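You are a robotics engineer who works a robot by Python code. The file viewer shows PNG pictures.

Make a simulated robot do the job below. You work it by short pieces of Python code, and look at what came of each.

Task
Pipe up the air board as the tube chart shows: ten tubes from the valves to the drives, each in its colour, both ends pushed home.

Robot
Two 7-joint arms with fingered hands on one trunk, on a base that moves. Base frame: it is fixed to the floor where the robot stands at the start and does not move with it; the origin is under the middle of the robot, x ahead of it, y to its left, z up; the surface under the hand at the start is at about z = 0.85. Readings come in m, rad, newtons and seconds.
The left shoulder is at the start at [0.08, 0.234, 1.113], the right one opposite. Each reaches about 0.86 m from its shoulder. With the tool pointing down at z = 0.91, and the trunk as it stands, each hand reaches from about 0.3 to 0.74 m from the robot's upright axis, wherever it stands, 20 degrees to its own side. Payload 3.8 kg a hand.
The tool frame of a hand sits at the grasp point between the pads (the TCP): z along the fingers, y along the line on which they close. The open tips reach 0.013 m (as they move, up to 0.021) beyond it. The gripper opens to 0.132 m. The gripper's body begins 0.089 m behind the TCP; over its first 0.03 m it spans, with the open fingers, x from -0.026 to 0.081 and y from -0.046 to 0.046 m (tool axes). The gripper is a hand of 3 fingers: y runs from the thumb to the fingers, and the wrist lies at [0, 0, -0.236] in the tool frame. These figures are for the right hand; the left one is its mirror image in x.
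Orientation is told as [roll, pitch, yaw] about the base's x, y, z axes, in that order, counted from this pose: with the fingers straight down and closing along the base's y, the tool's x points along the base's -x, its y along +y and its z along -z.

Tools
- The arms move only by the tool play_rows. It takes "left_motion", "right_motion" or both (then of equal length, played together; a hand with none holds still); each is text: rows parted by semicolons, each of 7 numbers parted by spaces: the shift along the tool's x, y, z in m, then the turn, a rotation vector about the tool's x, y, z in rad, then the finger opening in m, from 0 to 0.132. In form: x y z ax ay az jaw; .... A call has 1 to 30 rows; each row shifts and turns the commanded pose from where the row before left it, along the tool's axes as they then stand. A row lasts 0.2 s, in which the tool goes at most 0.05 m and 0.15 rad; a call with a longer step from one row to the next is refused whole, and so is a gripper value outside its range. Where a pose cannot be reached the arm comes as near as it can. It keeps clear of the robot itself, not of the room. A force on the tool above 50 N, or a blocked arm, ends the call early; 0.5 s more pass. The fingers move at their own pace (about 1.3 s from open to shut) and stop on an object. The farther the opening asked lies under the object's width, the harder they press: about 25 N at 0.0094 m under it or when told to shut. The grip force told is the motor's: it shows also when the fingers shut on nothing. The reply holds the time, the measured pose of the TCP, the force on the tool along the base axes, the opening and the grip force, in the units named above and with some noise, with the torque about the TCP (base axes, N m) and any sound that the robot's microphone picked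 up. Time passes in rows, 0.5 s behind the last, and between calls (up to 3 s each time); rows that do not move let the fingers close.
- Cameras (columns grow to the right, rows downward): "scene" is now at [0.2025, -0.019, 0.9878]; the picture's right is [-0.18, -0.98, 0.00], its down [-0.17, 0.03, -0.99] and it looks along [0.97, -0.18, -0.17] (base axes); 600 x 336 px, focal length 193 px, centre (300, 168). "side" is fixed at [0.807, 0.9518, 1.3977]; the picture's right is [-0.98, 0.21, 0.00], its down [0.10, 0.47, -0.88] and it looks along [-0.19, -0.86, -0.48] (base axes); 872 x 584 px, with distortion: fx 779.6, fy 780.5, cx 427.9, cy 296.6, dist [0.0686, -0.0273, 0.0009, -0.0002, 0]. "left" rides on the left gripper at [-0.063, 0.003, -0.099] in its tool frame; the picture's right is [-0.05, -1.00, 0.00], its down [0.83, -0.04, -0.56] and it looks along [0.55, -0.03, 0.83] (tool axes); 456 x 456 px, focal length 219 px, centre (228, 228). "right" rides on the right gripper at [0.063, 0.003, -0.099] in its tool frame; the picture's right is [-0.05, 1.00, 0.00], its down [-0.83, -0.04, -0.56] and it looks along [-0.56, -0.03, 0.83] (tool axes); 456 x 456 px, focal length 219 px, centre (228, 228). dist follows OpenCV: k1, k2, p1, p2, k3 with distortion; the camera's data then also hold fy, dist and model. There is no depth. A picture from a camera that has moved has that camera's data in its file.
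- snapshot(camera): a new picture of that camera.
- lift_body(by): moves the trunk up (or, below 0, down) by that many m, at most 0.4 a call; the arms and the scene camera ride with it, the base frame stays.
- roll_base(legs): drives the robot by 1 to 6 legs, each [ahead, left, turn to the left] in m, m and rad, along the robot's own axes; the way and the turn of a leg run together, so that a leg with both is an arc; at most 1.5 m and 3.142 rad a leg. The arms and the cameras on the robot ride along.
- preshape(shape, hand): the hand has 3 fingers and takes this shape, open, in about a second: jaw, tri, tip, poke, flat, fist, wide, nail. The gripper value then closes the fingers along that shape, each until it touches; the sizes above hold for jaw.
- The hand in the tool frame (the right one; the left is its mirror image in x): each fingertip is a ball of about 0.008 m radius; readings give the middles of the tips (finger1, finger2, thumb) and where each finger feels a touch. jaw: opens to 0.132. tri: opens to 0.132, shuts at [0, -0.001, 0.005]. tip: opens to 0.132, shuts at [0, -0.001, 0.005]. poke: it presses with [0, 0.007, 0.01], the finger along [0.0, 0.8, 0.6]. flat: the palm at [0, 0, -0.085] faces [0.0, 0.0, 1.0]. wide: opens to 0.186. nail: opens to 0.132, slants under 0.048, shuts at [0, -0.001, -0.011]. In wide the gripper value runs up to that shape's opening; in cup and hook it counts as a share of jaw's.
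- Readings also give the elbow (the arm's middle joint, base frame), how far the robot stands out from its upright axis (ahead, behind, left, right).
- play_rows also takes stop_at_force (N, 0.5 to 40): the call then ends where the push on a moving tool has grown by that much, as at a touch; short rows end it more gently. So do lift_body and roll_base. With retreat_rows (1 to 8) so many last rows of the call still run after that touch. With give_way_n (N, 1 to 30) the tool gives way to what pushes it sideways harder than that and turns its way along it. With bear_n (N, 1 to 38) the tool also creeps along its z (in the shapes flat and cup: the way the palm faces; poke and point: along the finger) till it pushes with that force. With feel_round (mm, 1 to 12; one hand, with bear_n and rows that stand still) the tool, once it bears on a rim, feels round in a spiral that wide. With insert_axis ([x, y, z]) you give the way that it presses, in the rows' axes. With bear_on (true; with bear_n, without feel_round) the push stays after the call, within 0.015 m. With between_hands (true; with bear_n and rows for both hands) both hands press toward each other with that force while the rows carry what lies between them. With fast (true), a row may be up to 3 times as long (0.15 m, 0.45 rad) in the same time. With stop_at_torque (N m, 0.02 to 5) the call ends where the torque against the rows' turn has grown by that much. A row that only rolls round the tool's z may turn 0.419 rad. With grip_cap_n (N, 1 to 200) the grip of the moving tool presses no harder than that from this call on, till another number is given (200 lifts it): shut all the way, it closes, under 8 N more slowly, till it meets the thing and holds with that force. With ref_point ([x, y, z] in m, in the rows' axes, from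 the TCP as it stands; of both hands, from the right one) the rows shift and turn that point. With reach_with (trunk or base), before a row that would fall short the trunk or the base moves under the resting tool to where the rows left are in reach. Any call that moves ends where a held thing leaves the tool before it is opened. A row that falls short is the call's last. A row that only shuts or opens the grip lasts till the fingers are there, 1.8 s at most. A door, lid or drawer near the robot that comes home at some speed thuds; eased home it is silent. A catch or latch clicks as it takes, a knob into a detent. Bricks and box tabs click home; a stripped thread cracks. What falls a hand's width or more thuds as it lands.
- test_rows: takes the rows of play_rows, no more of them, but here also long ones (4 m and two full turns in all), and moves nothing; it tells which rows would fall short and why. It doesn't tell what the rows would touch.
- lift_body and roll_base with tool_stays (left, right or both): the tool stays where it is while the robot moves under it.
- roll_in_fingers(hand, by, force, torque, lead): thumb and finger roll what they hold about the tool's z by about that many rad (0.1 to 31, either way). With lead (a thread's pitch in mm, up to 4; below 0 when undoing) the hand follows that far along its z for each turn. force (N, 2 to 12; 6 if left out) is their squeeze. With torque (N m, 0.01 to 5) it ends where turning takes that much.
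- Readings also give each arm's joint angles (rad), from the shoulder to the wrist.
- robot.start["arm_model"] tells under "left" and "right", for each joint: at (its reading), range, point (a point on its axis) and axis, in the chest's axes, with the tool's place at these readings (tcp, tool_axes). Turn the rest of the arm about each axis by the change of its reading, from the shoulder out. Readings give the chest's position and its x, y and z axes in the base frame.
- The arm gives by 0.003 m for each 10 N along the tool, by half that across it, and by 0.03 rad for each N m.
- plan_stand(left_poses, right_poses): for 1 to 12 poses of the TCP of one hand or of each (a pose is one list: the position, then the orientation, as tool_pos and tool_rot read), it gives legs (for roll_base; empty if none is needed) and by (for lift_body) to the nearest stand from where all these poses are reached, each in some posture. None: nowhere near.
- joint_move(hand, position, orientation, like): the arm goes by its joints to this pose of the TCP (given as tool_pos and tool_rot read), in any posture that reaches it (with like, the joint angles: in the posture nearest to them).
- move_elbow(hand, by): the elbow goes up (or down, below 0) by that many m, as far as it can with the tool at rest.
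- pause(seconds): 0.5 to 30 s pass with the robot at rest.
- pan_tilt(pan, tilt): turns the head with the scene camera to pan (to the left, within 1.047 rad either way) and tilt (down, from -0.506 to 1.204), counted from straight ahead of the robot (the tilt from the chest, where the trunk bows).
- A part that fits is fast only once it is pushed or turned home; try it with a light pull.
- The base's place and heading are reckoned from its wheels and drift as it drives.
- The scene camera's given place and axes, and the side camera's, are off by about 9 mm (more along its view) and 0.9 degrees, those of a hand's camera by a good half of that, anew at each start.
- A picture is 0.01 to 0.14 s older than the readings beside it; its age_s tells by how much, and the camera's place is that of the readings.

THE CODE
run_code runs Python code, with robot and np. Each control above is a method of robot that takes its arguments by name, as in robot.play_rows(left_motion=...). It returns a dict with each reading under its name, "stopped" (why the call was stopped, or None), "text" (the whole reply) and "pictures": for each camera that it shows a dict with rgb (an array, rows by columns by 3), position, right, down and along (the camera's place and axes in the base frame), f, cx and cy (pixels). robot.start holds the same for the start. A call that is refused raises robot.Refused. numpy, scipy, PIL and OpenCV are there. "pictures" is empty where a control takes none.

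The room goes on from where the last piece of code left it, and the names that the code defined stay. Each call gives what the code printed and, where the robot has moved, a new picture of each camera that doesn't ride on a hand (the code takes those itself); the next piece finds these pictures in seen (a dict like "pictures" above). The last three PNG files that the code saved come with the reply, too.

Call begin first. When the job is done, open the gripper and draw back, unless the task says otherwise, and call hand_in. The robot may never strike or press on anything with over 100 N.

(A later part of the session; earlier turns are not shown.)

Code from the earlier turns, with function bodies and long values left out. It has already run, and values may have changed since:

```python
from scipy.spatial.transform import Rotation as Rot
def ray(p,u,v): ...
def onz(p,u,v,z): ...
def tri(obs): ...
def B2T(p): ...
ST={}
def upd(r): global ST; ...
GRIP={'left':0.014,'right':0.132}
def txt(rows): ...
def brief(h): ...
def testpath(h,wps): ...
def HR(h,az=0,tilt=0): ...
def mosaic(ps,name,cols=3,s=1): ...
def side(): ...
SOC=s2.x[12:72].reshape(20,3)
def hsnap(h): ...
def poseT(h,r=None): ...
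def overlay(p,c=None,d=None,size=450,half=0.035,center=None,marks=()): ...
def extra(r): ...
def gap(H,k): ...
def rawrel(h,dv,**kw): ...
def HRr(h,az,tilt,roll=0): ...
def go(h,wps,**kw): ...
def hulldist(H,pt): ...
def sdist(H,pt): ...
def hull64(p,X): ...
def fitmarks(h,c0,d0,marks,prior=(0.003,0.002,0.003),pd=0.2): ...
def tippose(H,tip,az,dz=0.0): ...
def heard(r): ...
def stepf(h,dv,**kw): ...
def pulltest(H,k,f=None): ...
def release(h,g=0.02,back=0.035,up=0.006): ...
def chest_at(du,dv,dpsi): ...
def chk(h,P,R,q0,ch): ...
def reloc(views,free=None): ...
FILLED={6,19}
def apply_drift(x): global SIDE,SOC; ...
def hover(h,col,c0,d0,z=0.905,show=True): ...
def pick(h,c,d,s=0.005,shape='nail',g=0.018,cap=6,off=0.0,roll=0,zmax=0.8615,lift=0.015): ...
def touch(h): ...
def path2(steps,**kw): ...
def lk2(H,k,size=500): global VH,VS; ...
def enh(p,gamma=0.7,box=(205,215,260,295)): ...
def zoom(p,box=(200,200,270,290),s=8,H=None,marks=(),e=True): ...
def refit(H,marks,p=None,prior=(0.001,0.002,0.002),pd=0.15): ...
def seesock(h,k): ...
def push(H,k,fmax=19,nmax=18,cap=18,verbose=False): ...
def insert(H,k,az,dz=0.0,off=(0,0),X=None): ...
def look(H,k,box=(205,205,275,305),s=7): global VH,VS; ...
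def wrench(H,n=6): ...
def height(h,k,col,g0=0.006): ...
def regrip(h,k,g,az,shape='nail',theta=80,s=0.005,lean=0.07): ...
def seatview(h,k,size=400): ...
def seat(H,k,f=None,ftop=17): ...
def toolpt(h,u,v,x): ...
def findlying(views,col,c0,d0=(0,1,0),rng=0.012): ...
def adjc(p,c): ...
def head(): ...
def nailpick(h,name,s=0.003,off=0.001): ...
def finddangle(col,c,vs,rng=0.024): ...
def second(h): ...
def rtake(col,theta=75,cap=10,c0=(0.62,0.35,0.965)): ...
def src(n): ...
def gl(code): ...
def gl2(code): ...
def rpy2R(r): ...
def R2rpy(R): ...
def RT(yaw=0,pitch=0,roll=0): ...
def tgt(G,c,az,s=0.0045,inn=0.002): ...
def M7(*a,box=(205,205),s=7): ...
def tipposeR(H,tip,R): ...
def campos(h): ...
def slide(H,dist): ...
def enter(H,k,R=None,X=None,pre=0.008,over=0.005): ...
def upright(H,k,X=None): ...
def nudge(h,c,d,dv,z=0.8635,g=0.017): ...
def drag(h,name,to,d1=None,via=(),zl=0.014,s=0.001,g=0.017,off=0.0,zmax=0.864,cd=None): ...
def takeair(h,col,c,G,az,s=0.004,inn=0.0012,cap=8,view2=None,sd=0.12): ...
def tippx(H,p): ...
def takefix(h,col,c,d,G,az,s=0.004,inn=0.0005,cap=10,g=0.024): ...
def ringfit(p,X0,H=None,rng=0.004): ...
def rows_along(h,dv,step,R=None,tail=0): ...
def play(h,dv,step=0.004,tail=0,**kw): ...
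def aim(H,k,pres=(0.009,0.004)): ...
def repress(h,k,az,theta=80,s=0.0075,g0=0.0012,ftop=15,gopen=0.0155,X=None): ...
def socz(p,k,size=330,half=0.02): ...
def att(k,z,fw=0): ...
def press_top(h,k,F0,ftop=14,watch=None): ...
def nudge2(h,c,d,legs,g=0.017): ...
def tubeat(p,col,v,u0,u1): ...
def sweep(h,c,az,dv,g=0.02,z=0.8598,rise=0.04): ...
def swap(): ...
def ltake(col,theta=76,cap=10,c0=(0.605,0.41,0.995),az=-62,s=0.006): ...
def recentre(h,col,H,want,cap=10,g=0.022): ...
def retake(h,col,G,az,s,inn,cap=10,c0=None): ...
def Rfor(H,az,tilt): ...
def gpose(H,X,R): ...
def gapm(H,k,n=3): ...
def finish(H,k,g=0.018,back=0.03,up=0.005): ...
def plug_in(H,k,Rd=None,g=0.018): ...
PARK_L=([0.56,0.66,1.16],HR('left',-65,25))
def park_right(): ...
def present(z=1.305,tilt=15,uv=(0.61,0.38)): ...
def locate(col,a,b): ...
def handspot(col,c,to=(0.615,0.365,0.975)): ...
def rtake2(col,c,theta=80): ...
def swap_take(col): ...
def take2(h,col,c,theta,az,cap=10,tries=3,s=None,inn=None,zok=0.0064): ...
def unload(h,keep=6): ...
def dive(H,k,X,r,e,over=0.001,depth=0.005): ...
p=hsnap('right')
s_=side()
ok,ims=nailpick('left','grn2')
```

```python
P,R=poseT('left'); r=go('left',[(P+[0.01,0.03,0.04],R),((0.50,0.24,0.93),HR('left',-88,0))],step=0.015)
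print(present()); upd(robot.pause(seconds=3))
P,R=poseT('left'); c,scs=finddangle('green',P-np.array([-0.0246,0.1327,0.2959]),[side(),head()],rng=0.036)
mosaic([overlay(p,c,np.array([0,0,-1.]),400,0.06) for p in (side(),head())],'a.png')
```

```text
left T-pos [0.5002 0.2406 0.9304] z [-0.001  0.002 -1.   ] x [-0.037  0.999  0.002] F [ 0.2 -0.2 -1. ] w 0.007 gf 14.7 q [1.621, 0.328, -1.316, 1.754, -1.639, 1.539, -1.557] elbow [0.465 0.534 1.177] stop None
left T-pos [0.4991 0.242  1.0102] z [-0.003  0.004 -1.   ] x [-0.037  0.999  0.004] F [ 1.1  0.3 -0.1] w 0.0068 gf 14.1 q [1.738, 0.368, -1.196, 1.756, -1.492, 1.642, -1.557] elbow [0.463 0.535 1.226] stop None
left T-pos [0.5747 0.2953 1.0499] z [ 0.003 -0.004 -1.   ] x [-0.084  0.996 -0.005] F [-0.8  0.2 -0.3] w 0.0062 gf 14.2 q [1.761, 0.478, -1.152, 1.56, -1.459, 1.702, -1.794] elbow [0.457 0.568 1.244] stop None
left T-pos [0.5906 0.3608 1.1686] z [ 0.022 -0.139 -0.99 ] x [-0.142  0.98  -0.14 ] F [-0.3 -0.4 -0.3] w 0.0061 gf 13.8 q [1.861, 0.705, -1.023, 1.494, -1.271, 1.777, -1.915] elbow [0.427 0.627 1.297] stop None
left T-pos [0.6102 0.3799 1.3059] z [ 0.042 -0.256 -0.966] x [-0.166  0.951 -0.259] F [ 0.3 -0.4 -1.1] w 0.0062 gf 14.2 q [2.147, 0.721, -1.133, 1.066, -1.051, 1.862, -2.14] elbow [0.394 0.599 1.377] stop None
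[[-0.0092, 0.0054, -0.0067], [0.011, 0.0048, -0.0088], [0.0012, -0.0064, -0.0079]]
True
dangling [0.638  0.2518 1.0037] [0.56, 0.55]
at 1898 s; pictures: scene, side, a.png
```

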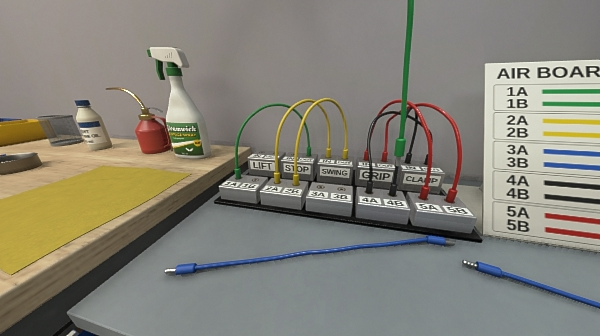

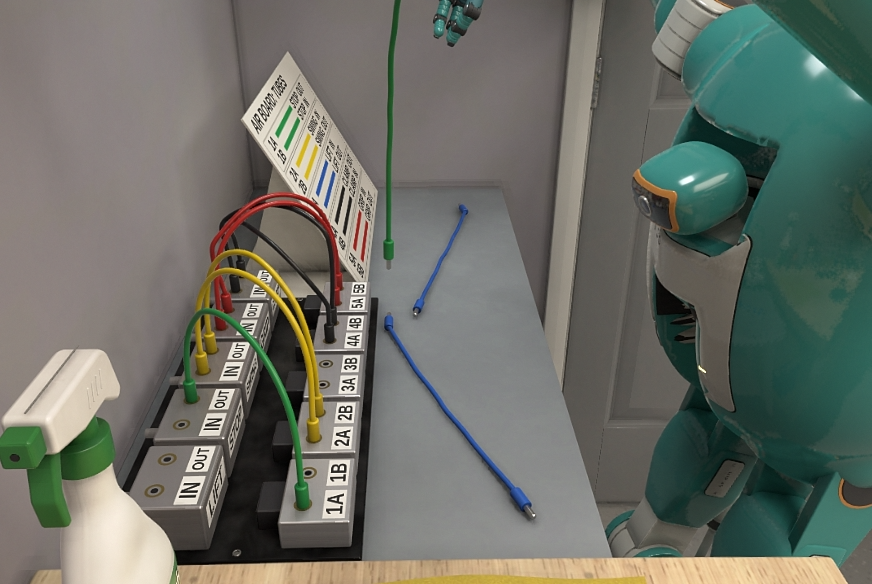

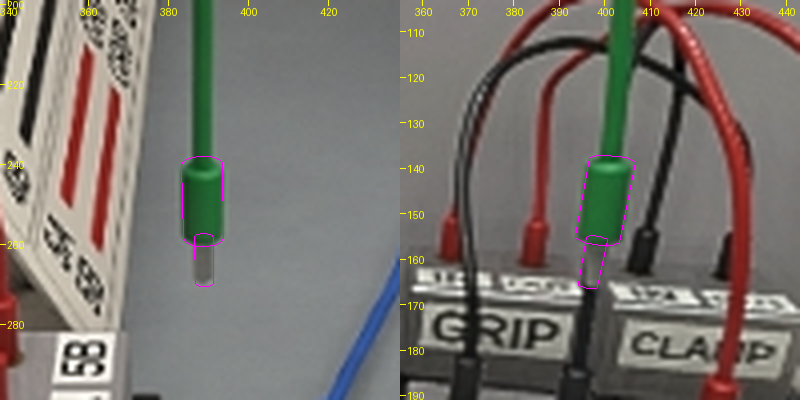

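```python
col='green'; print(touch('left'))
c=handspot(col,c); print(touch('left'))
HB,ims=rtake2(col,c); print(HB is not None,touch('right'),touch('left')); mosaic(ims,'a.png',cols=4)
```

```text
[[-0.0086, 0.0048, -0.006], [0.0117, 0.0053, -0.0095], [0.0013, -0.0062, -0.0101]]
left T-pos [0.5874 0.4927 1.2769] z [ 0.043 -0.257 -0.965] x [-0.168  0.951 -0.261] F [ 0.1  0.5 -0.3] w 0.006 gf 13.9 q [2.018, 1.016, -1.121, 1.293, -1.033, 1.868, -2.239] elbow [0.359 0.69  1.352] stop None
dangling [0.6152 0.3572 0.9771] [0.53, 0.53]
[[-0.0092, 0.0048, -0.0056], [0.0121, 0.0053, -0.0097], [0.0004, -0.0056, -0.0077]]
right T-pos [0.6005 0.1801 1.0609] z [ 0.446  0.623 -0.642] x [0.367 0.527 0.767] F [-0.2 -0.8  1.2] w 0.0332 gf 0.1 q [1.655, 1.681, -1.573, 2.466, -2.007, 0.517, -0.86] elbow [ 0.389 -0.235  1.29 ] stop None
right T-pos [0.5969 0.3225 1.0088] z [ 0.492  0.854 -0.17 ] x [0.083 0.148 0.985] F [-0.5  0.5  0.7] w 0.0332 gf 0.1 q [0.525, 0.874, -0.712, 2.316, -2.868, 0.543, -0.902] elbow [ 0.403 -0.161  0.99 ] stop None
dangling [0.6133 0.3603 0.9774] [0.34, 0.39, 0.53]
   [0.6133 0.3603 0.9774] [ 0.0047  0.006  -1.    ] [0.34, 0.39, 0.53]
right T-pos [0.6117 0.3562 0.9824] z [ 0.492  0.855 -0.165] x [0.078 0.146 0.986] F [-0.3 -0.8  0.1] w 0.0332 gf 0.0 q [0.466, 0.644, -0.649, 2.178, -2.751, 0.557, -1.213] elbow [ 0.385 -0.11   0.938] stop None
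  grip right w 0.0242 gf 0.0 touch None tips [[0.012, 0.02, 0.0054], [-0.012, 0.0201, 0.0054], [0.0002, -0.0206, 0.0036]]
   in tool [-0.0047 -0.0002  0.0057] want [-0.0039 -0.001   0.0044] [0.41]
   in tool [-0.004  -0.001   0.0043] want [-0.0039 -0.001   0.0044] [0.42]
  grip right w 0.0056 gf 3.8 touch [[0.0072, 0.0069, 0.0048], [-0.0114, 0.0068, 0.0044], [-0.0007, -0.0052, 0.0044]] tips [[0.0123, 0.0111, 0.0064], [-0.0121, 0.0141, 0.0047], [-0.0001, -0.0122, 0.0039]]
  grip right w 0.0053 gf 10.0 touch [[0.0065, 0.0074, 0.0045], [-0.0115, 0.0067, 0.0044], [0.0004, -0.0045, 0.004]] tips [[0.0124, 0.0116, 0.0044], [-0.0123, 0.0135, 0.0044], [-0.0001, -0.0109, 0.0042]]
True [[0.0077, 0.007, 0.0036], [-0.0113, 0.0069, 0.0049], [0.0, -0.0049, 0.0045]] [[-0.0092, 0.0052, -0.0045], [0.0117, 0.0052, -0.0094], [-0.0001, -0.0062, -0.008]]
at 1922 s; pictures: scene, side, a.png
```

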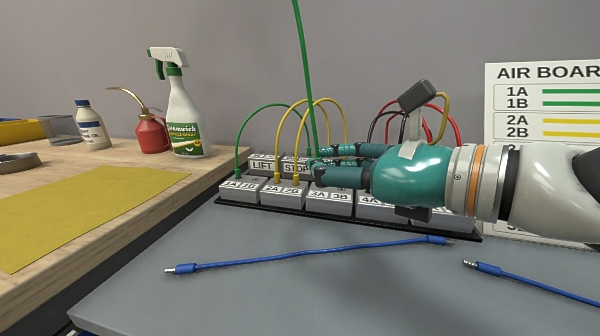

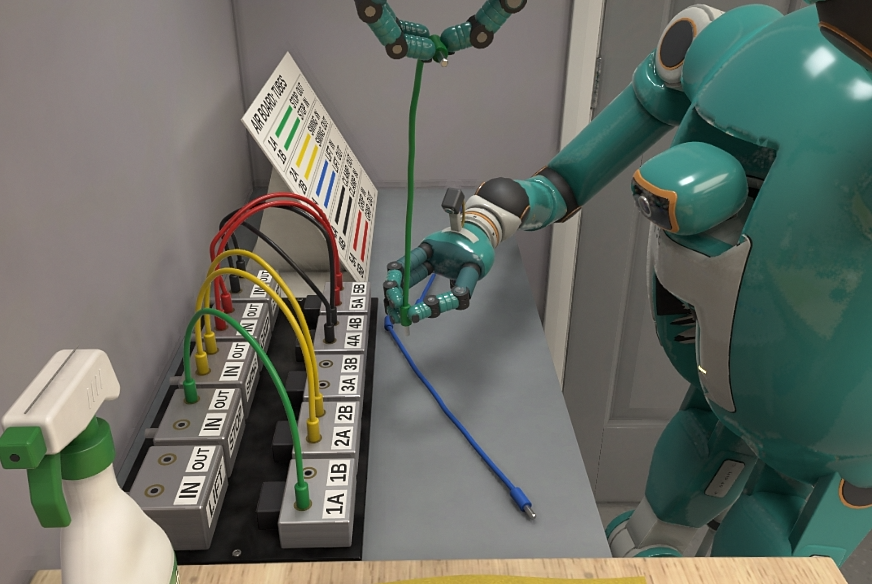

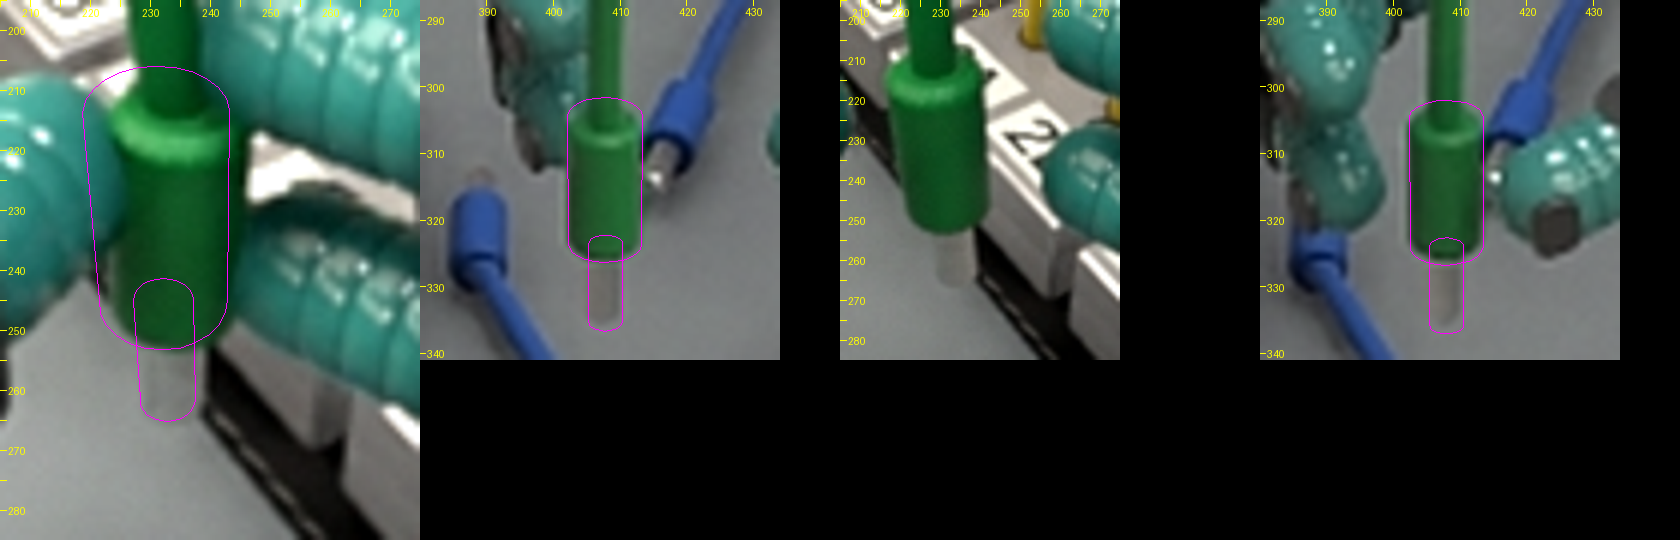

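```python
HA,ims=swap_take(col); print(HA is not None,touch('right'),touch('left')); mosaic(ims,'a.png',cols=4)
```

```text
left T-pos [0.6193 0.439  1.0304] z [ 0.361 -0.788 -0.499] x [-0.212  0.452 -0.866] F [-0.3  0.3  0.3] w 0.0058 gf 13.8 q [1.131, 1.227, -1.012, 1.873, -0.969, 0.648, -2.393] elbow [0.287 0.788 1.164] stop None
right T-pos [0.6004 0.2792 1.291 ] z [ 0.093  0.363 -0.927] x [0.228 0.898 0.375] F [ 0.5 -0.1  0.6] w 0.005 gf 10.4 q [1.909, 0.922, -0.796, 1.545, -1.22, 1.803, -1.459] elbow [ 0.524 -0.04   1.33 ] stop None
[[-0.0079, 0.0043, -0.0061], [0.0104, 0.0048, -0.0089], [0.0026, -0.0051, -0.0086]] [[0.0071, 0.0064, 0.0041], [-0.0111, 0.0066, 0.005], [-0.0002, -0.0043, 0.0037]]
  grip left w 0.0397 gf 0.0 touch None tips [[-0.0125, 0.0279, -0.0113], [0.0121, 0.0281, -0.0118], [0.0, -0.0291, -0.0119]]
left T-pos [0.5946 0.4948 1.0659] z [ 0.36  -0.788 -0.501] x [-0.214  0.453 -0.866] F [-0.1 -0.7  0.9] w 0.0398 gf 0.1 q [1.045, 1.381, -0.869, 1.888, -0.81, 0.775, -2.505] elbow [0.238 0.809 1.183] stop None
  grip left w 0.0363 gf 0.2 touch None tips [[-0.0126, 0.0255, 0.0049], [0.0119, 0.0252, 0.0049], [0.0006, -0.0273, 0.004]]
[[0.0074, 0.0071, 0.0055], [-0.0114, 0.0074, 0.0051], [-0.0005, -0.0048, 0.0034]]
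dangling [0.622  0.4389 1.0089] [0.44, 0.51]
left T-pos [0.603 0.474 1.039] z [ 0.464 -0.874 -0.142] x [-0.066  0.126 -0.99 ] F [ 0.1 -0.7 -0.4] w 0.0351 gf 0.1 q [0.614, 1.127, -0.553, 1.859, -0.679, 0.637, -2.855] elbow [0.218 0.793 1.066] stop None
dangling [0.6228 0.4389 1.0095] [0.5, 0.43, 0.53]
   [0.6228 0.439  1.0096] [ 0.0177  0.0624 -0.9979] [0.52, 0.44, 0.56]
left T-pos [0.6217 0.4405 1.0147] z [ 0.462 -0.867 -0.187] x [-0.05   0.185 -0.981] F [-0.1 -0.4  0.2] w 0.0351 gf 0.0 q [0.644, 0.993, -0.564, 1.834, -0.948, 0.634, -2.714] elbow [0.241 0.77  1.04 ] stop None
  grip left w 0.0246 gf 0.1 touch None tips [[-0.012, 0.0195, 0.0052], [0.0118, 0.0186, 0.0057], [-0.0003, -0.0203, 0.0036]]
   in tool [0.005  0.0002 0.0021] want [ 0.005  -0.001   0.0038] [0.49]
   in tool [ 0.0051 -0.0011  0.0032] want [ 0.005  -0.001   0.0038] [0.51]
  grip left w 0.0037 gf 4.1 touch [[-0.0071, 0.0023, 0.005], [0.011, 0.0031, 0.0046], [0.0007, -0.0086, 0.0024]] tips [[-0.0121, 0.007, 0.006], [0.0119, 0.0089, 0.0062], [-0.0006, -0.0163, 0.0046]]
  grip left w 0.0044 gf 10.1 touch [[-0.0065, 0.0021, 0.004], [0.0113, 0.0029, 0.0041], [0.0007, -0.0082, 0.0035]] tips [[-0.0125, 0.0065, 0.006], [0.0121, 0.0076, 0.0065], [-0.0001, -0.0147, 0.0049]]
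True [[0.0071, 0.0069, 0.0053], [-0.0116, 0.0076, 0.0049], [-0.0009, -0.004, 0.0036]] [[-0.0077, 0.0022, 0.0046], [0.0114, 0.0025, 0.0032], [-0.0004, -0.0083, 0.0032]]
at 1954 s; pictures: scene, side, a.png
```

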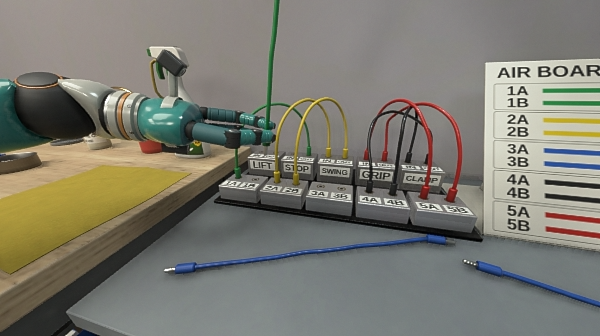

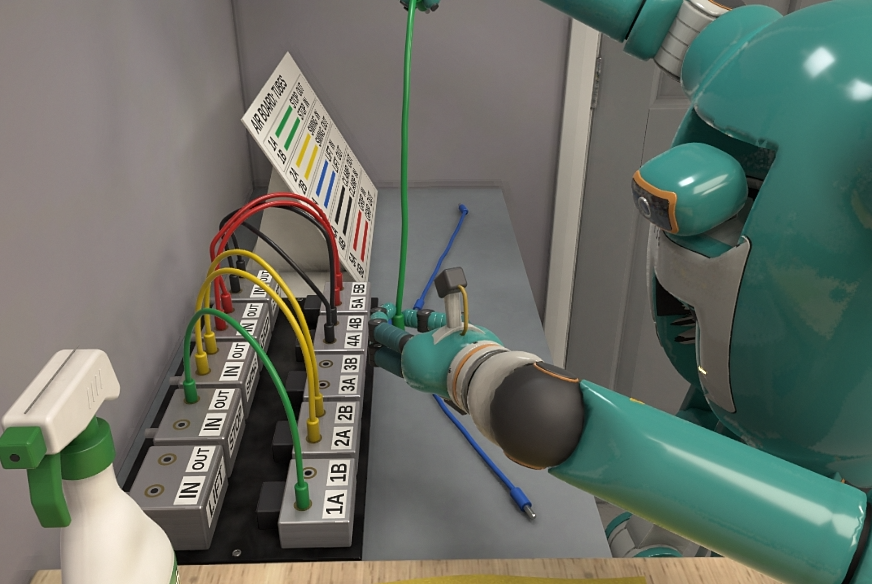

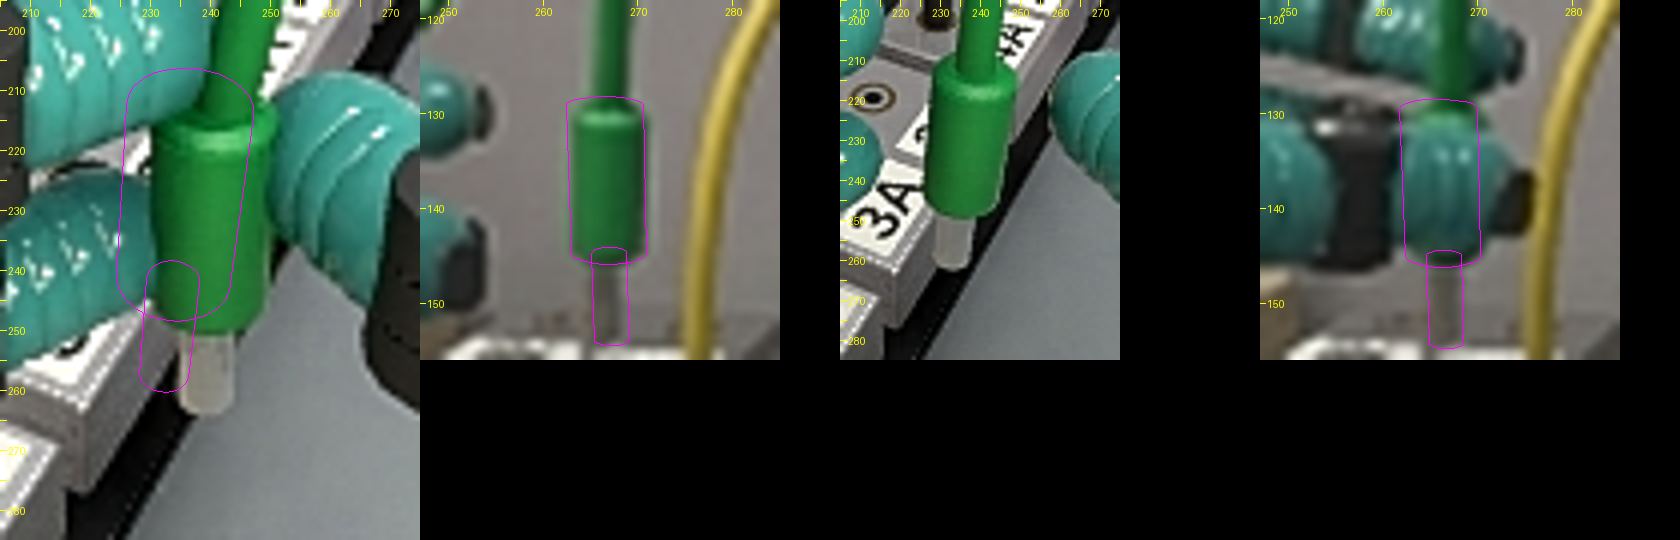

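```python
refit(HA,M7(('s',153,135),('s',277,125),('s',153,290),('s',266,300),('s',208,337),('p',179,385),('p',234,385),('p',205,415),box=(205,195),s=6))
s_,h_=side(),head()
print('collar',tri([(s_,88,437),(h_,174,68)])); 
for u_,v_ in [(168,148),(203,146),(187,156)]: print(onz(h_,u_,v_,0.92) if 0 else '',end='')
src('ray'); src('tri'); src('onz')
```

```text
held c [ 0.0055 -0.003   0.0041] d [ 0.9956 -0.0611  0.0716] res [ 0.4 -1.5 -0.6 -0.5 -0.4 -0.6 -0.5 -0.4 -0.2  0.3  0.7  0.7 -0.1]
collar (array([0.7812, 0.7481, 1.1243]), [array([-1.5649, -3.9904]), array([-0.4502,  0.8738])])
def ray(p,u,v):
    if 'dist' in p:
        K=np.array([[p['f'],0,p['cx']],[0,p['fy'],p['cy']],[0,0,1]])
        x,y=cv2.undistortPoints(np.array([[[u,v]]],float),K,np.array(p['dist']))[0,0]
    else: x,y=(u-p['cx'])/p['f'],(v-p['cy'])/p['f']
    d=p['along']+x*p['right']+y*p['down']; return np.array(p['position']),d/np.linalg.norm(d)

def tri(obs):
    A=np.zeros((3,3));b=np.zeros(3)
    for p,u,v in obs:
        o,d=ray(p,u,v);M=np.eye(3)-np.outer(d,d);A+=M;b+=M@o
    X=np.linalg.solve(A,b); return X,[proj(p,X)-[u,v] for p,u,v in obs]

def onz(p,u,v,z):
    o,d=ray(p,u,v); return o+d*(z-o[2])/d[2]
at 1954 s; pictures: none, as the robot has not moved
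```

```python
def onplane(p,u,v,A,B):
    o,d=ray(p,u,v); n=np.cross(B-A,[0,0,1.]); return o+d*((A-o)@n)/(d@n)
G1a=np.array([onplane(s_,u,v,SOC[0],SOC[13]) for u,v in [(303,485),(297,445),(285,400),(265,360),(240,328),(207,310),(188,325),(187,360),(190,385)]]); print(G1a)
G1b=np.array([onplane(h_,u,v,SOC[0],SOC[13]) for u,v in [(237,168),(238,145),(250,115),(275,103),(297,112),(308,140),(309,150)]]); print(G1b)
def dens(A,n=8): return np.vstack([np.linspace(A[i],A[i+1],n,endpoint=False) for i in range(len(A)-1)]+[A[-1:]])
HS=np.array([[0.012,0.04,-0.045,0.012],[-0.012,0.04,-0.045,0.012],[0.012,0.025,-0.015,0.01],[-0.012,0.025,-0.015,0.01],[0,-0.036,-0.045,0.012],[0,-0.026,-0.015,0.01],[0,-0.034,-0.07,0.012],[0,-0.033,-0.09,0.013],[0,0.017,-0.11,0.029],[0,-0.017,-0.11,0.029],[0,0,-0.14,0.036],[0,0,-0.17,0.036],[0,0,-0.2,0.036],[0,0,-0.236,0.037],[-0.063,0,-0.102,0.02],[0.038,0,-0.115,0.018]])
BOT=np.array([0.785,0.745])
def clear(P,R,arches,h='left'):
    S=HS.copy()
    if h=='right': S[:,0]*=-1
    X=P+S[:,:3]@R.T; out={}
    for n,A in arches.items():
        D=np.linalg.norm(X[:,None]-A[None],axis=2)-S[:,3:4]-0.003; out[n]=(round(D.min()*1000),int(D.min(1).argmin()))
    rb=np.where(X[:,2]<1.08,0.04,0.035); out['bot']=round((np.linalg.norm(X[:,:2]-BOT,axis=1)-S[:,3]-rb).min()*1000)
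    out['wall']=round((0.907-X[:,0]-S[:,3]).min()*1000)
    m=X[:,1]+S[:,3]>0.62; out['bench']=round((X[m,2]-S[m,3]-0.92).min()*1000) if m.any() else None
    return out
AR={'G1':dens(np.vstack([SOC[0],G1b,SOC[13]]))}
k=12
for az in (-50,-54,-58):
    Rd=Rfor(HA,az,75); a=np.array([np.cos(np.radians(az)),np.sin(np.radians(az)),0]); l=np.array([-a[1],a[0],0])
    wps=[(np.array([0.65,0.50,1.07]),HR('left',-60,68)),(np.array([0.74,0.56,1.08]),HR('left',az,68)),tipposeR(HA,SOC[k]-a*0.025+l*0.02+[0,0,0.09],Rd),tipposeR(HA,SOC[k]-a*0.02+l*0.02+[0,0,0.025],Rd),tipposeR(HA,SOC[k]-a*0.008+[0,0,0.015],Rd),tipposeR(HA,SOC[k]-a*0.004+[0,0,-0.016],Rd)]
    print(az,testpath('left',wps).split('\n')[0][:200])
    for P,R in wps: print('   ',P,clear(P,R,AR))
```

```text
[[0.7034 0.5591 0.9151]
 [0.7061 0.5564 0.9581]
 [0.7146 0.548  1.    ]
 [0.7321 0.5304 1.0293]
 [0.7567 0.5058 1.0465]
 [0.7953 0.4673 1.0426]
 [0.8253 0.4374 1.0087]
 [0.8356 0.427  0.9614]
 [0.8375 0.4252 0.9295]]
[[0.7049 0.5576 0.9143]
 [0.7114 0.5511 0.966 ]
 [0.7347 0.5278 1.0263]
 [0.7758 0.4868 1.0477]
 [0.8144 0.4482 1.025 ]
 [0.8362 0.4265 0.953 ]
 [0.8385 0.4242 0.9255]]
-50 every row is in reach
    [0.65 0.5  1.07] {'G1': (69, 2), 'bot': 162, 'wall': 229, 'bench': 140}
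    [0.74 0.56 1.08] {'G1': (56, 5), 'bot': 73, 'wall': 144, 'bench': 150}
    [0.8403 0.4981 1.0335] {'G1': (7, 4), 'bot': 44, 'wall': 45, 'bench': 114}
    [0.8435 0.4943 0.9685] {'G1': (15, 9), 'bot': 39, 'wall': 42, 'bench': 49}
    [0.8359 0.4722 0.9585] {'G1': (1, 9), 'bot': 60, 'wall': 50, 'bench': 46}
    [0.8385 0.4692 0.9275] {'G1': (7, 10), 'bot': 60, 'wall': 47, 'bench': 15}
-54 left hand would fall short: row 4, 5, 6 (row 4: joint 7 at its end (1 is at the shoulder); short by 0.03 m and 0.0 rad; another posture of the arm reaches the last pose; with reach_with the robot look
    [0.65 0.5  1.07] {'G1': (69, 2), 'bot': 162, 'wall': 229, 'bench': 140}
    [0.74 0.56 1.08] {'G1': (57, 5), 'bot': 66, 'wall': 142, 'bench': 150}
    [0.8425 0.4978 1.0335] {'G1': (12, 4), 'bot': 27, 'wall': 41, 'bench': 114}
    [0.8455 0.4938 0.9685] {'G1': (23, 9), 'bot': 22, 'wall': 38, 'bench': 49}
    [0.8363 0.4723 0.9585] {'G1': (7, 9), 'bot': 44, 'wall': 48, 'bench': 46}
    [0.8387 0.4691 0.9275] {'G1': (16, 10), 'bot': 45, 'wall': 45, 'bench': 15}
-58 left hand would fall short: row 3, 4, 5, 6 (row 3: joint 7 at its end (1 is at the shoulder); short by 0.009 m and 0.017 rad; the last pose is in reach with the trunk moved by -0.05 m; with reach_with
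    [0.65 0.5  1.07] {'G1': (69, 2), 'bot': 162, 'wall': 229, 'bench': 140}
    [0.74 0.56 1.08] {'G1': (58, 5), 'bot': 59, 'wall': 141, 'bench': 150}
    [0.8447 0.4974 1.0335] {'G1': (16, 4), 'bot': 10, 'wall': 38, 'bench': 114}
    [0.8474 0.4931 0.9685] {'G1': (32, 9), 'bot': 6, 'wall': 35, 'bench': 49}
    [0.8368 0.4724 0.9585] {'G1': (14, 9), 'bot': 28, 'wall': 46, 'bench': 39}
    [0.8389 0.469  0.9275] {'G1': (25, 9), 'bot': 29, 'wall': 43, 'bench': 15}
at 1954 s; pictures: scene, side
```

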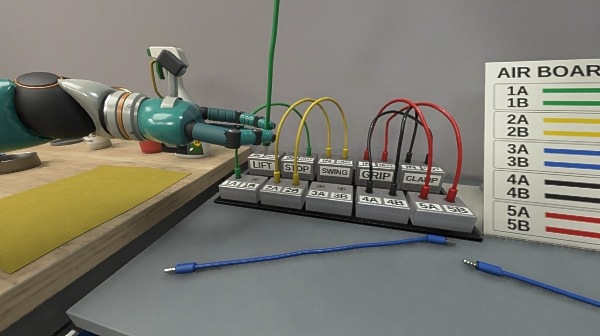

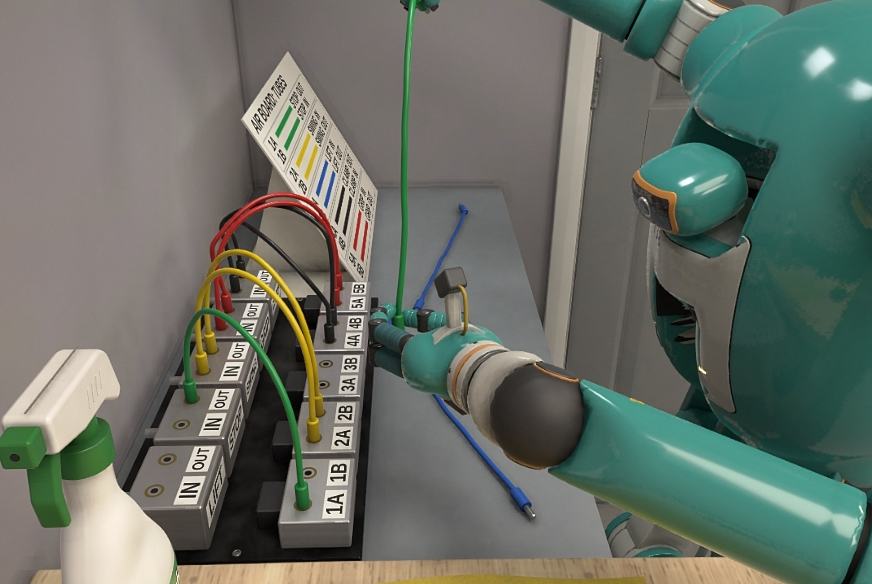

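```python
k=12; az=-50; Rd=Rfor(HA,az,74); a=np.array([np.cos(np.radians(az)),np.sin(np.radians(az)),0]); l=np.array([-a[1],a[0],0])
r=path2([(([0.65,0.50,1.07],HR('left',-60,68)),([0.62,0.35,1.245],HR('right',60,12))),
         (([0.74,0.56,1.08],HR('left',az,68)),([0.645,0.42,1.20],HR('right',35,8))),
         (tipposeR(HA,SOC[k]-a*0.025+l*0.022+[0,0,0.09],Rd),([0.665,0.45,1.16],HR('right',10,5))),
         (tipposeR(HA,SOC[k]-a*0.02+l*0.02+[0,0,0.025],Rd),([0.67,0.46,1.125],HR('right',0,3))),
         (tipposeR(HA,SOC[k]-a*0.008+[0,0,0.015],Rd),([0.67,0.46,1.12],HR('right',0,3)))],step=0.015,astep=0.07)
upd(robot.pause(seconds=0.6)); look(HA,k)
```

```text
left T-pos [0.8359 0.4723 0.9585] z [ 0.614 -0.74  -0.275] x [-0.13   0.249 -0.96 ] F [0.8 0.2 0.3] w 0.0044 gf 9.7 q [1.075, 0.517, -0.557, 0.792, -1.072, 0.845, -2.971] elbow [0.393 0.645 1.048] stop None
right T-pos [0.6713 0.4598 1.1205] z [ 0.046  0.003 -0.999] x [0.999 0.002 0.046] F [-0.7 -0.9 -0.1] w 0.005 gf 9.9 q [2.059, 0.072, -1.283, 0.428, -1.407, 1.747, -0.576] elbow [0.481 0.23  1.293] stop None
[[-0.0058, 0.0034, 0.0036], [0.0116, 0.003, 0.0039], [0.0012, -0.0074, 0.0032]] [[0.0068, 0.0068, 0.0051], [-0.0106, 0.0068, 0.0049], [-0.0015, -0.0036, 0.004]]
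[[-0.006, 0.0028, 0.0042], [0.0111, 0.0025, 0.0044], [0.0008, -0.0081, 0.0029]]
at 1964 s; pictures: scene, side, a.png
```

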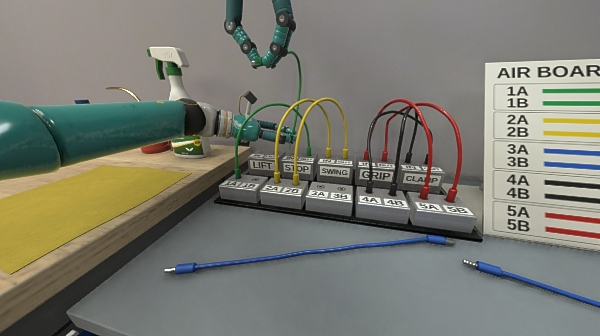

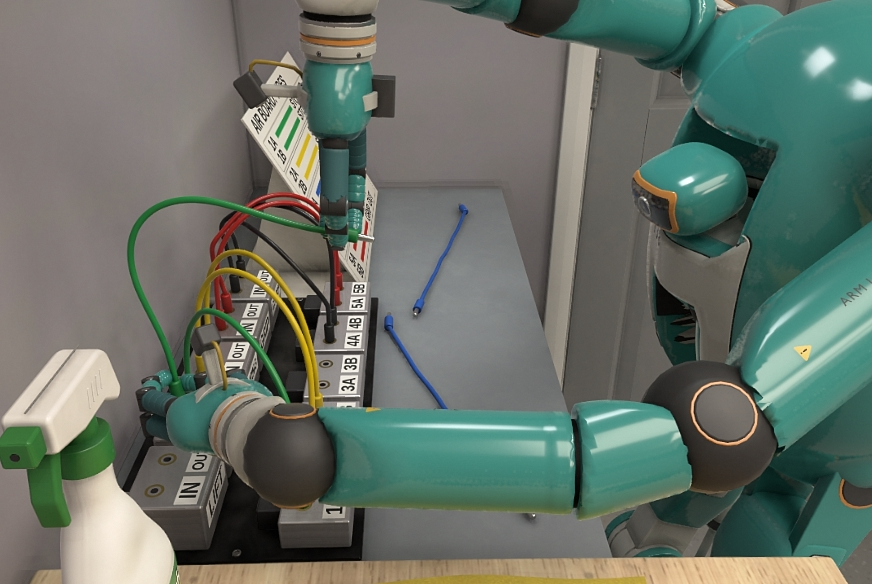

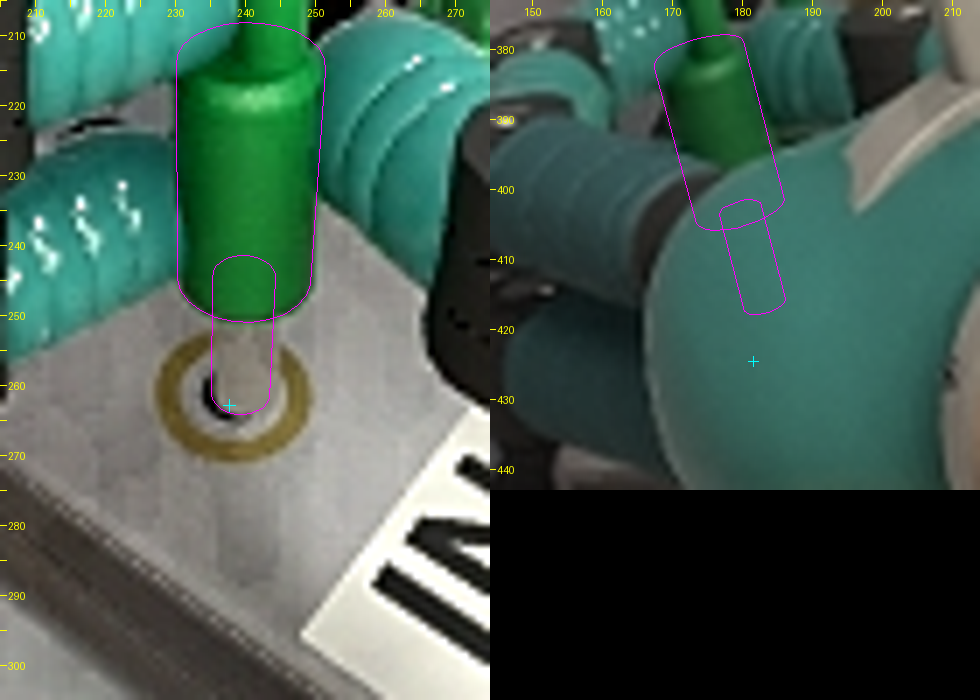

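```python
ok,ims=plug_in(HA,12); print(ok,FILLED,touch('right')); p=hsnap('left'); mosaic(ims+[socz(p,12,420)],'a.png',cols=4)
```

```text
ring 0.32 off [ 0.0006 -0.0012] along 0.0186 across [ 0.0005  0.0007 -0.0002]
  ring 0.34 off [ 0.0008 -0.001 ] along 0.0058 across [ 0.0006 -0.0004  0.0004]
  ring 0.35 off [-0.0004 -0.0006] along 0.0031 across [ 0.0001 -0.0002  0.0001]
  dive: touched False gap 0.0107 [ 1.  -1.5  1.6]
  upright by [-0.006   0.0046  0.    ] [ 3.7 -1.7  2.4] gap 0.0087
Traceback (most recent call last):
  File "code250", line 1, in <module>
    ok,ims=plug_in(HA,12); print(ok,FILLED,touch('right')); p=hsnap('left'); mosaic(ims+[socz(p,12,420)],'a.png',cols=4)
           ~~~~~~~^^^^^^^
  File "code198", line 13, in plug_in
    ok,f=push(H,k)
         ~~~~^^^^^
  File "code78", line 23, in push
    f,hd=stepf(h,np.r_[np.clip(f[:2]*0.0003,-0.0015,0.0015),dz]); log.append('%.1f:%.0f'%(gap(H,k)*1000,f[2]))
         ~~~~~^^^^^^^^^^^^^^^^^^^^^^^^^^^^^^^^^^^^^^^^^^^^^^^^^^
  File "code61", line 5, in stepf
    r=upd(robot.play_rows(**{h+'_motion':txt(rows)},**kw)); return B2T(r[h+'_mean force']),heard(r)
                                                                       ~^^^^^^^^^^^^^^^^^
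KeyError: 'left_mean force'
at 1983 s; pictures: scene, side
```

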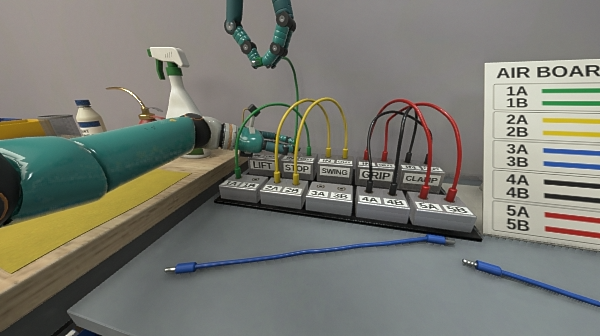

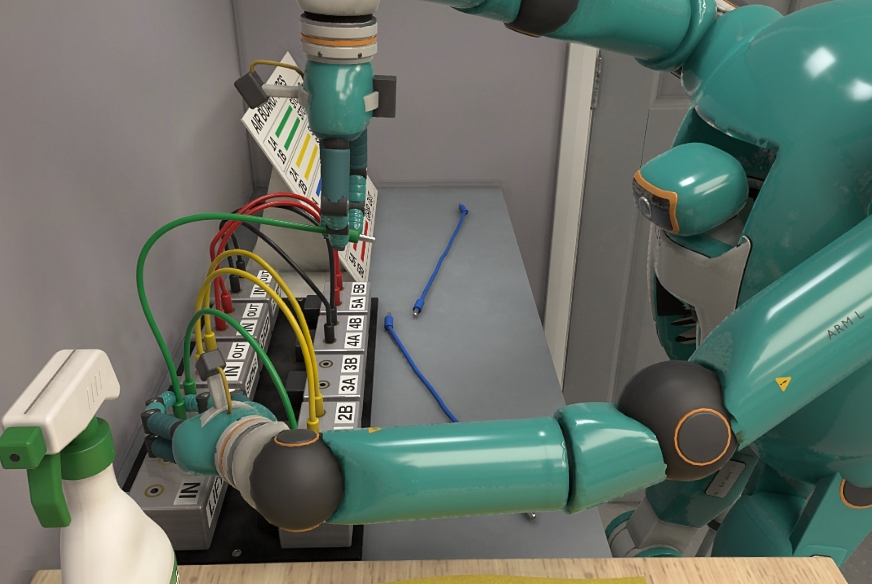

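```python
print(ST['text']); print(brief('left'),gap(HA,12))
p=hsnap('left'); mosaic([zoom(p,(205,200,275,290),6,H=HA,marks=[SOC[12]]),socz(side(),12,420)],'a.png')
```

```text
t: 1982.9
left_tool_pos: [0.9151, 0.2887, 0.9316]
left_tool_rot: [0.208, -1.291, -1.286]
left_wrist_force: [2.5, 0.6, 13.0]
left_ft_torque: [-0.1, -0.02, -0.02]
left_grip_width: 0.0033
left_grasp_force: 18.2
left_shape: jaw
left_fingertips: [[-0.0124, 0.0047, 0.0055], [0.011, 0.0077, 0.0063], [0.0004, -0.0149, 0.0033]]
left_touch: [[-0.0074, 0.0016, 0.0022], [0.0109, 0.003, 0.0051], [0.0001, -0.0083, 0.0033]]
left_joint angles: [1.019, 0.311, -0.07, 0.705, -1.546, 1.009, -3.004]
left_elbow: [0.5068, 0.5038, 1.0168]
left hand out of reach, approached as far as the arm can: row 1 (row 1: joint 7 at its end (1 is at the shoulder); short by 0.003 m and 0.0 rad)
right_tool_pos: [0.7503, 0.3131, 1.1197]
right_tool_rot: [-0.005, 0.045, 2.938]
right_wrist_force: [-0.6, 0.0, -0.3]
right_ft_torque: [-0.02, 0.04, 0.01]
right_grip_width: 0.005
right_grasp_force: 10.0
right_shape: jaw
right_fingertips: [[0.0124, 0.0116, 0.0044], [-0.0123, 0.0135, 0.0044], [0.0001, -0.0112, 0.0048]]
right_touch: [[0.0072, 0.0074, 0.0044], [-0.0109, 0.0072, 0.0052], [-0.0017, -0.005, 0.004]]
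right_joint angles: [2.059, 0.075, -1.281, 0.435, -1.407, 1.747, -0.571]
right_elbow: [0.519, 0.1271, 1.2909]
left joints allow a turn about the tool's z of: [0.0, -5.934]
trunk travel left (down, up): [-0.482, -0.001]
robot x, y, heading: [0.2172, 0.2232, -0.013]
stands out: [0.729, 0.28, 0.345, 0.316]
chest position: [0.1986, 0.2229, 1.1827]
chest axes: [[0.9928, -0.0082, -0.1194], [0.0083, 1.0, 0.0001], [0.1194, -0.0011, 0.9928]]
head pan, tilt: [0.099, 0.401]
left T-pos [0.8386 0.4693 0.9306] z [ 0.625 -0.732 -0.27 ] x [-0.131  0.243 -0.961] F [ 2.3  1.1 13. ] w 0.0033 gf 18.2 q [1.019, 0.311, -0.07, 0.705, -1.546, 1.009, -3.004] elbow [0.394 0.596 1.017] stop None 0.0014846359006990273
at 1983 s; pictures: a.png
```

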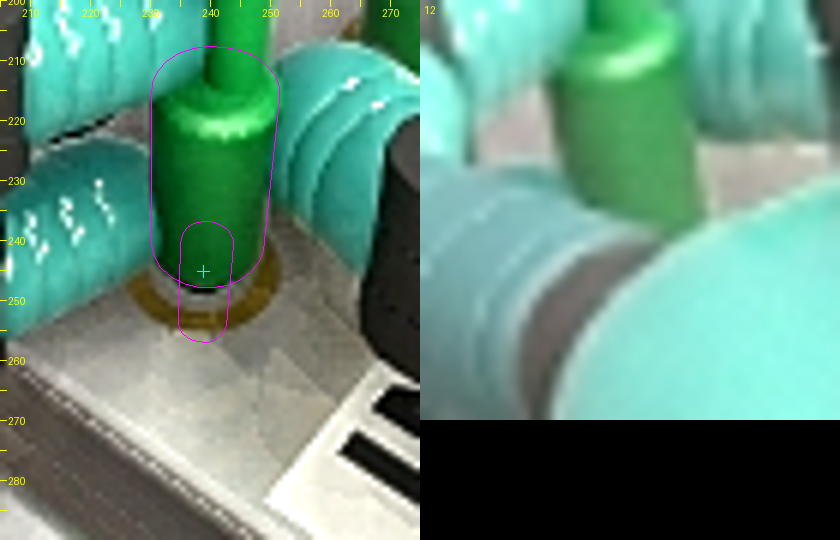

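```python
def stepf(h,dv,**kw):
    R=poseT(h)[1]; rows=[np.r_[R.T@np.array(dv,float),0,0,0,GRIP[h]]]+[np.r_[np.zeros(6),GRIP[h]]]*2
    r=upd(robot.play_rows(**{h+'_motion':txt(rows)},**kw))
    if h+'_mean force' not in r: print('  !',extra(r)); return B2T(r[h+'_wrist_force']),heard(r)
    return B2T(r[h+'_mean force']),heard(r)
def spin(H,deg,n=4):
    h=H.h; R=poseT(h)[1]; w=R.T@np.array([0,0,np.radians(deg)/n]); sh=H.M-Rot.from_rotvec(w).apply(H.M)
    r=upd(robot.play_rows(**{h+'_motion':txt([np.r_[sh,w,GRIP[h]]]*n+[np.r_[np.zeros(6),GRIP[h]]]*2)})); print(extra(r),heard(r),brief(h)); return heard(r)
hd=spin(HA,4); print(gap(HA,12))
ok=any('snap' in x for x in hd)
if not ok: ok,f=push(HA,12)
print(ok,brief('left'))
mosaic([zoom(hsnap('left'),(205,200,275,290),6,H=HA,marks=[SOC[12]]),socz(side(),12,420)],'a.png')
```

```text
[] [] left T-pos [0.8373 0.4681 0.9298] z [ 0.671 -0.687 -0.278] x [-0.154  0.238 -0.959] F [3.5 2.2 7.8] w 0.0032 gf 17.7 q [0.955, 0.314, -0.101, 0.846, -1.607, 0.927, -2.875] elbow [0.384 0.603 1.   ] stop None
0.0006670629651676085
   ['heard: snap']
  push (gap mm:N) -0.3:13 [ 0.5  1.1 13. ] [[-0.007, 0.002, 0.0041], [0.0127, 0.0053, 0.0084], [0.0015, -0.0073, 0.0028]]
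True left T-pos [0.8377 0.4688 0.9289] z [ 0.672 -0.688 -0.275] x [-0.15   0.237 -0.96 ] F [-0.9  0.7 14.8] w 0.0036 gf 18.1 q [0.96, 0.309, -0.096, 0.826, -1.599, 0.927, -2.896] elbow [0.386 0.598 1.001] stop None
at 1986 s; pictures: scene, side, a.png
```

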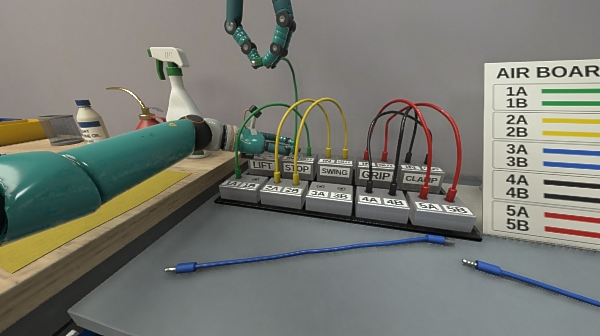

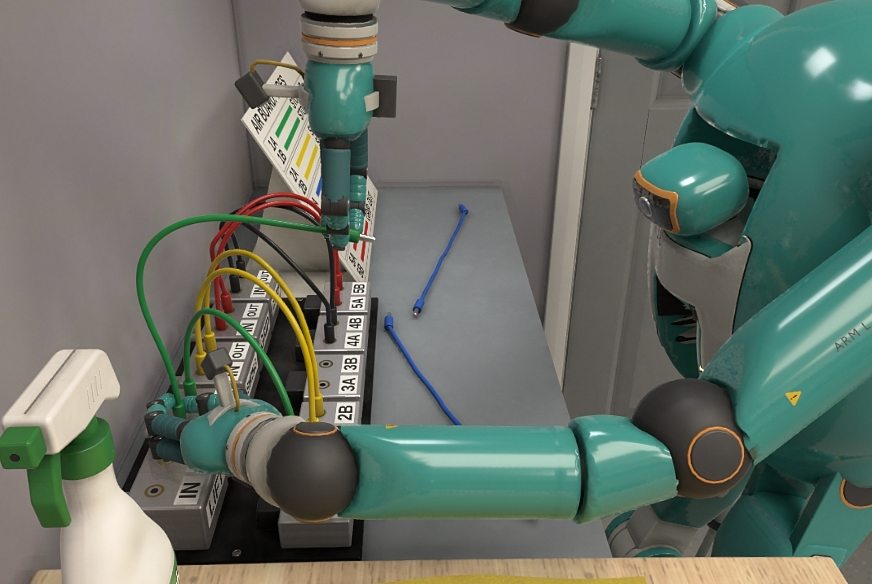

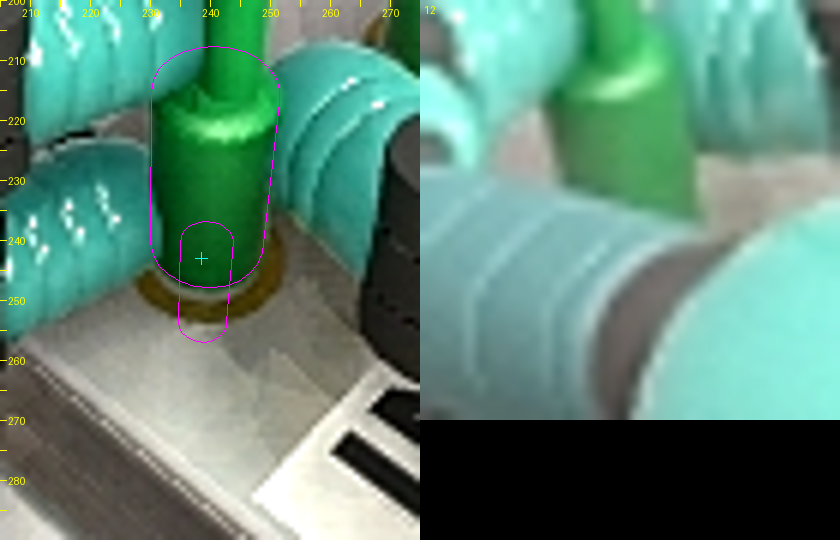

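```python
seat(HA,12,ftop=18); p0=hsnap('left'); unload('left'); release('left',0.017,0.018,0.004); FILLED.add(12)
p1=hsnap('left')
ims=repress('left',12,-46,theta=74,X=SOC[12]+[-0.0002,-0.0004,0],ftop=17,gopen=0.017)
p=hsnap('left'); mosaic([zoom(p0,(205,200,275,270),6),socz(p1,12,420)]+ims+[socz(p,12,420)],'a.png',cols=3); print(touch('right'))
```

```text
seat -0.6:16 -0.3:18 [[-0.0068, 0.0009, 0.003], [0.0142, 0.0057, 0.0098], [0.0021, -0.0086, 0.0029]]
  unloaded to [-0.1 -0.4  8.3]
left T-pos [0.8273 0.4802 0.9348] z [ 0.667 -0.687 -0.288] x [-0.161  0.244 -0.956] F [ 0.9  0.3 -0.3] w 0.0175 gf 0.1 q [0.916, 0.353, -0.117, 0.934, -1.614, 0.942, -2.812] elbow [0.37  0.615 0.995] stop None
left T-pos [0.82   0.4834 0.9365] z [ 0.67  -0.691 -0.272] x [-0.193  0.192 -0.962] F [-0.4  0.3 -0.8] w 0.0175 gf 0.0 q [0.887, 0.361, -0.108, 0.977, -1.604, 0.948, -2.749] elbow [0.364 0.618 0.987] stop None
[] [ 0.0001 -0.0011 -0.0008] tips z [0.9427 0.9202 0.9322]
  grip left w 0.006 gf 6.1 touch [None, None, [-0.0007, -0.0074, 0.0056]] tips [[-0.012, 0.0064, 0.0056], [0.0124, 0.0118, 0.0054], [-0.0003, -0.015, 0.0055]]
  seat 1.3:3 0.5:6 -0.8:9 -1.3:10 -1.1:14 -1.6:15 -1.3:17 [[-0.0057, 0.004, 0.0068], [0.0109, 0.0055, 0.0067], [0.0, -0.0061, 0.0054]]
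tips z [0.9403 0.9181 0.9294]
  unloaded to [-1.1  0.7  7.8]
left T-pos [0.8141 0.4915 0.9376] z [ 0.67  -0.693 -0.268] x [-0.184  0.195 -0.963] F [ 0.3 -0.8 -0.8] w 0.0164 gf 0.0 q [0.866, 0.382, -0.115, 1.005, -1.581, 0.948, -2.754] elbow [0.359 0.624 0.984] stop None
[[0.0067, 0.0076, 0.0052], [-0.0106, 0.0074, 0.0045], [-0.0008, -0.0045, 0.0037]]
at 2020 s; pictures: scene, side, a.png
```

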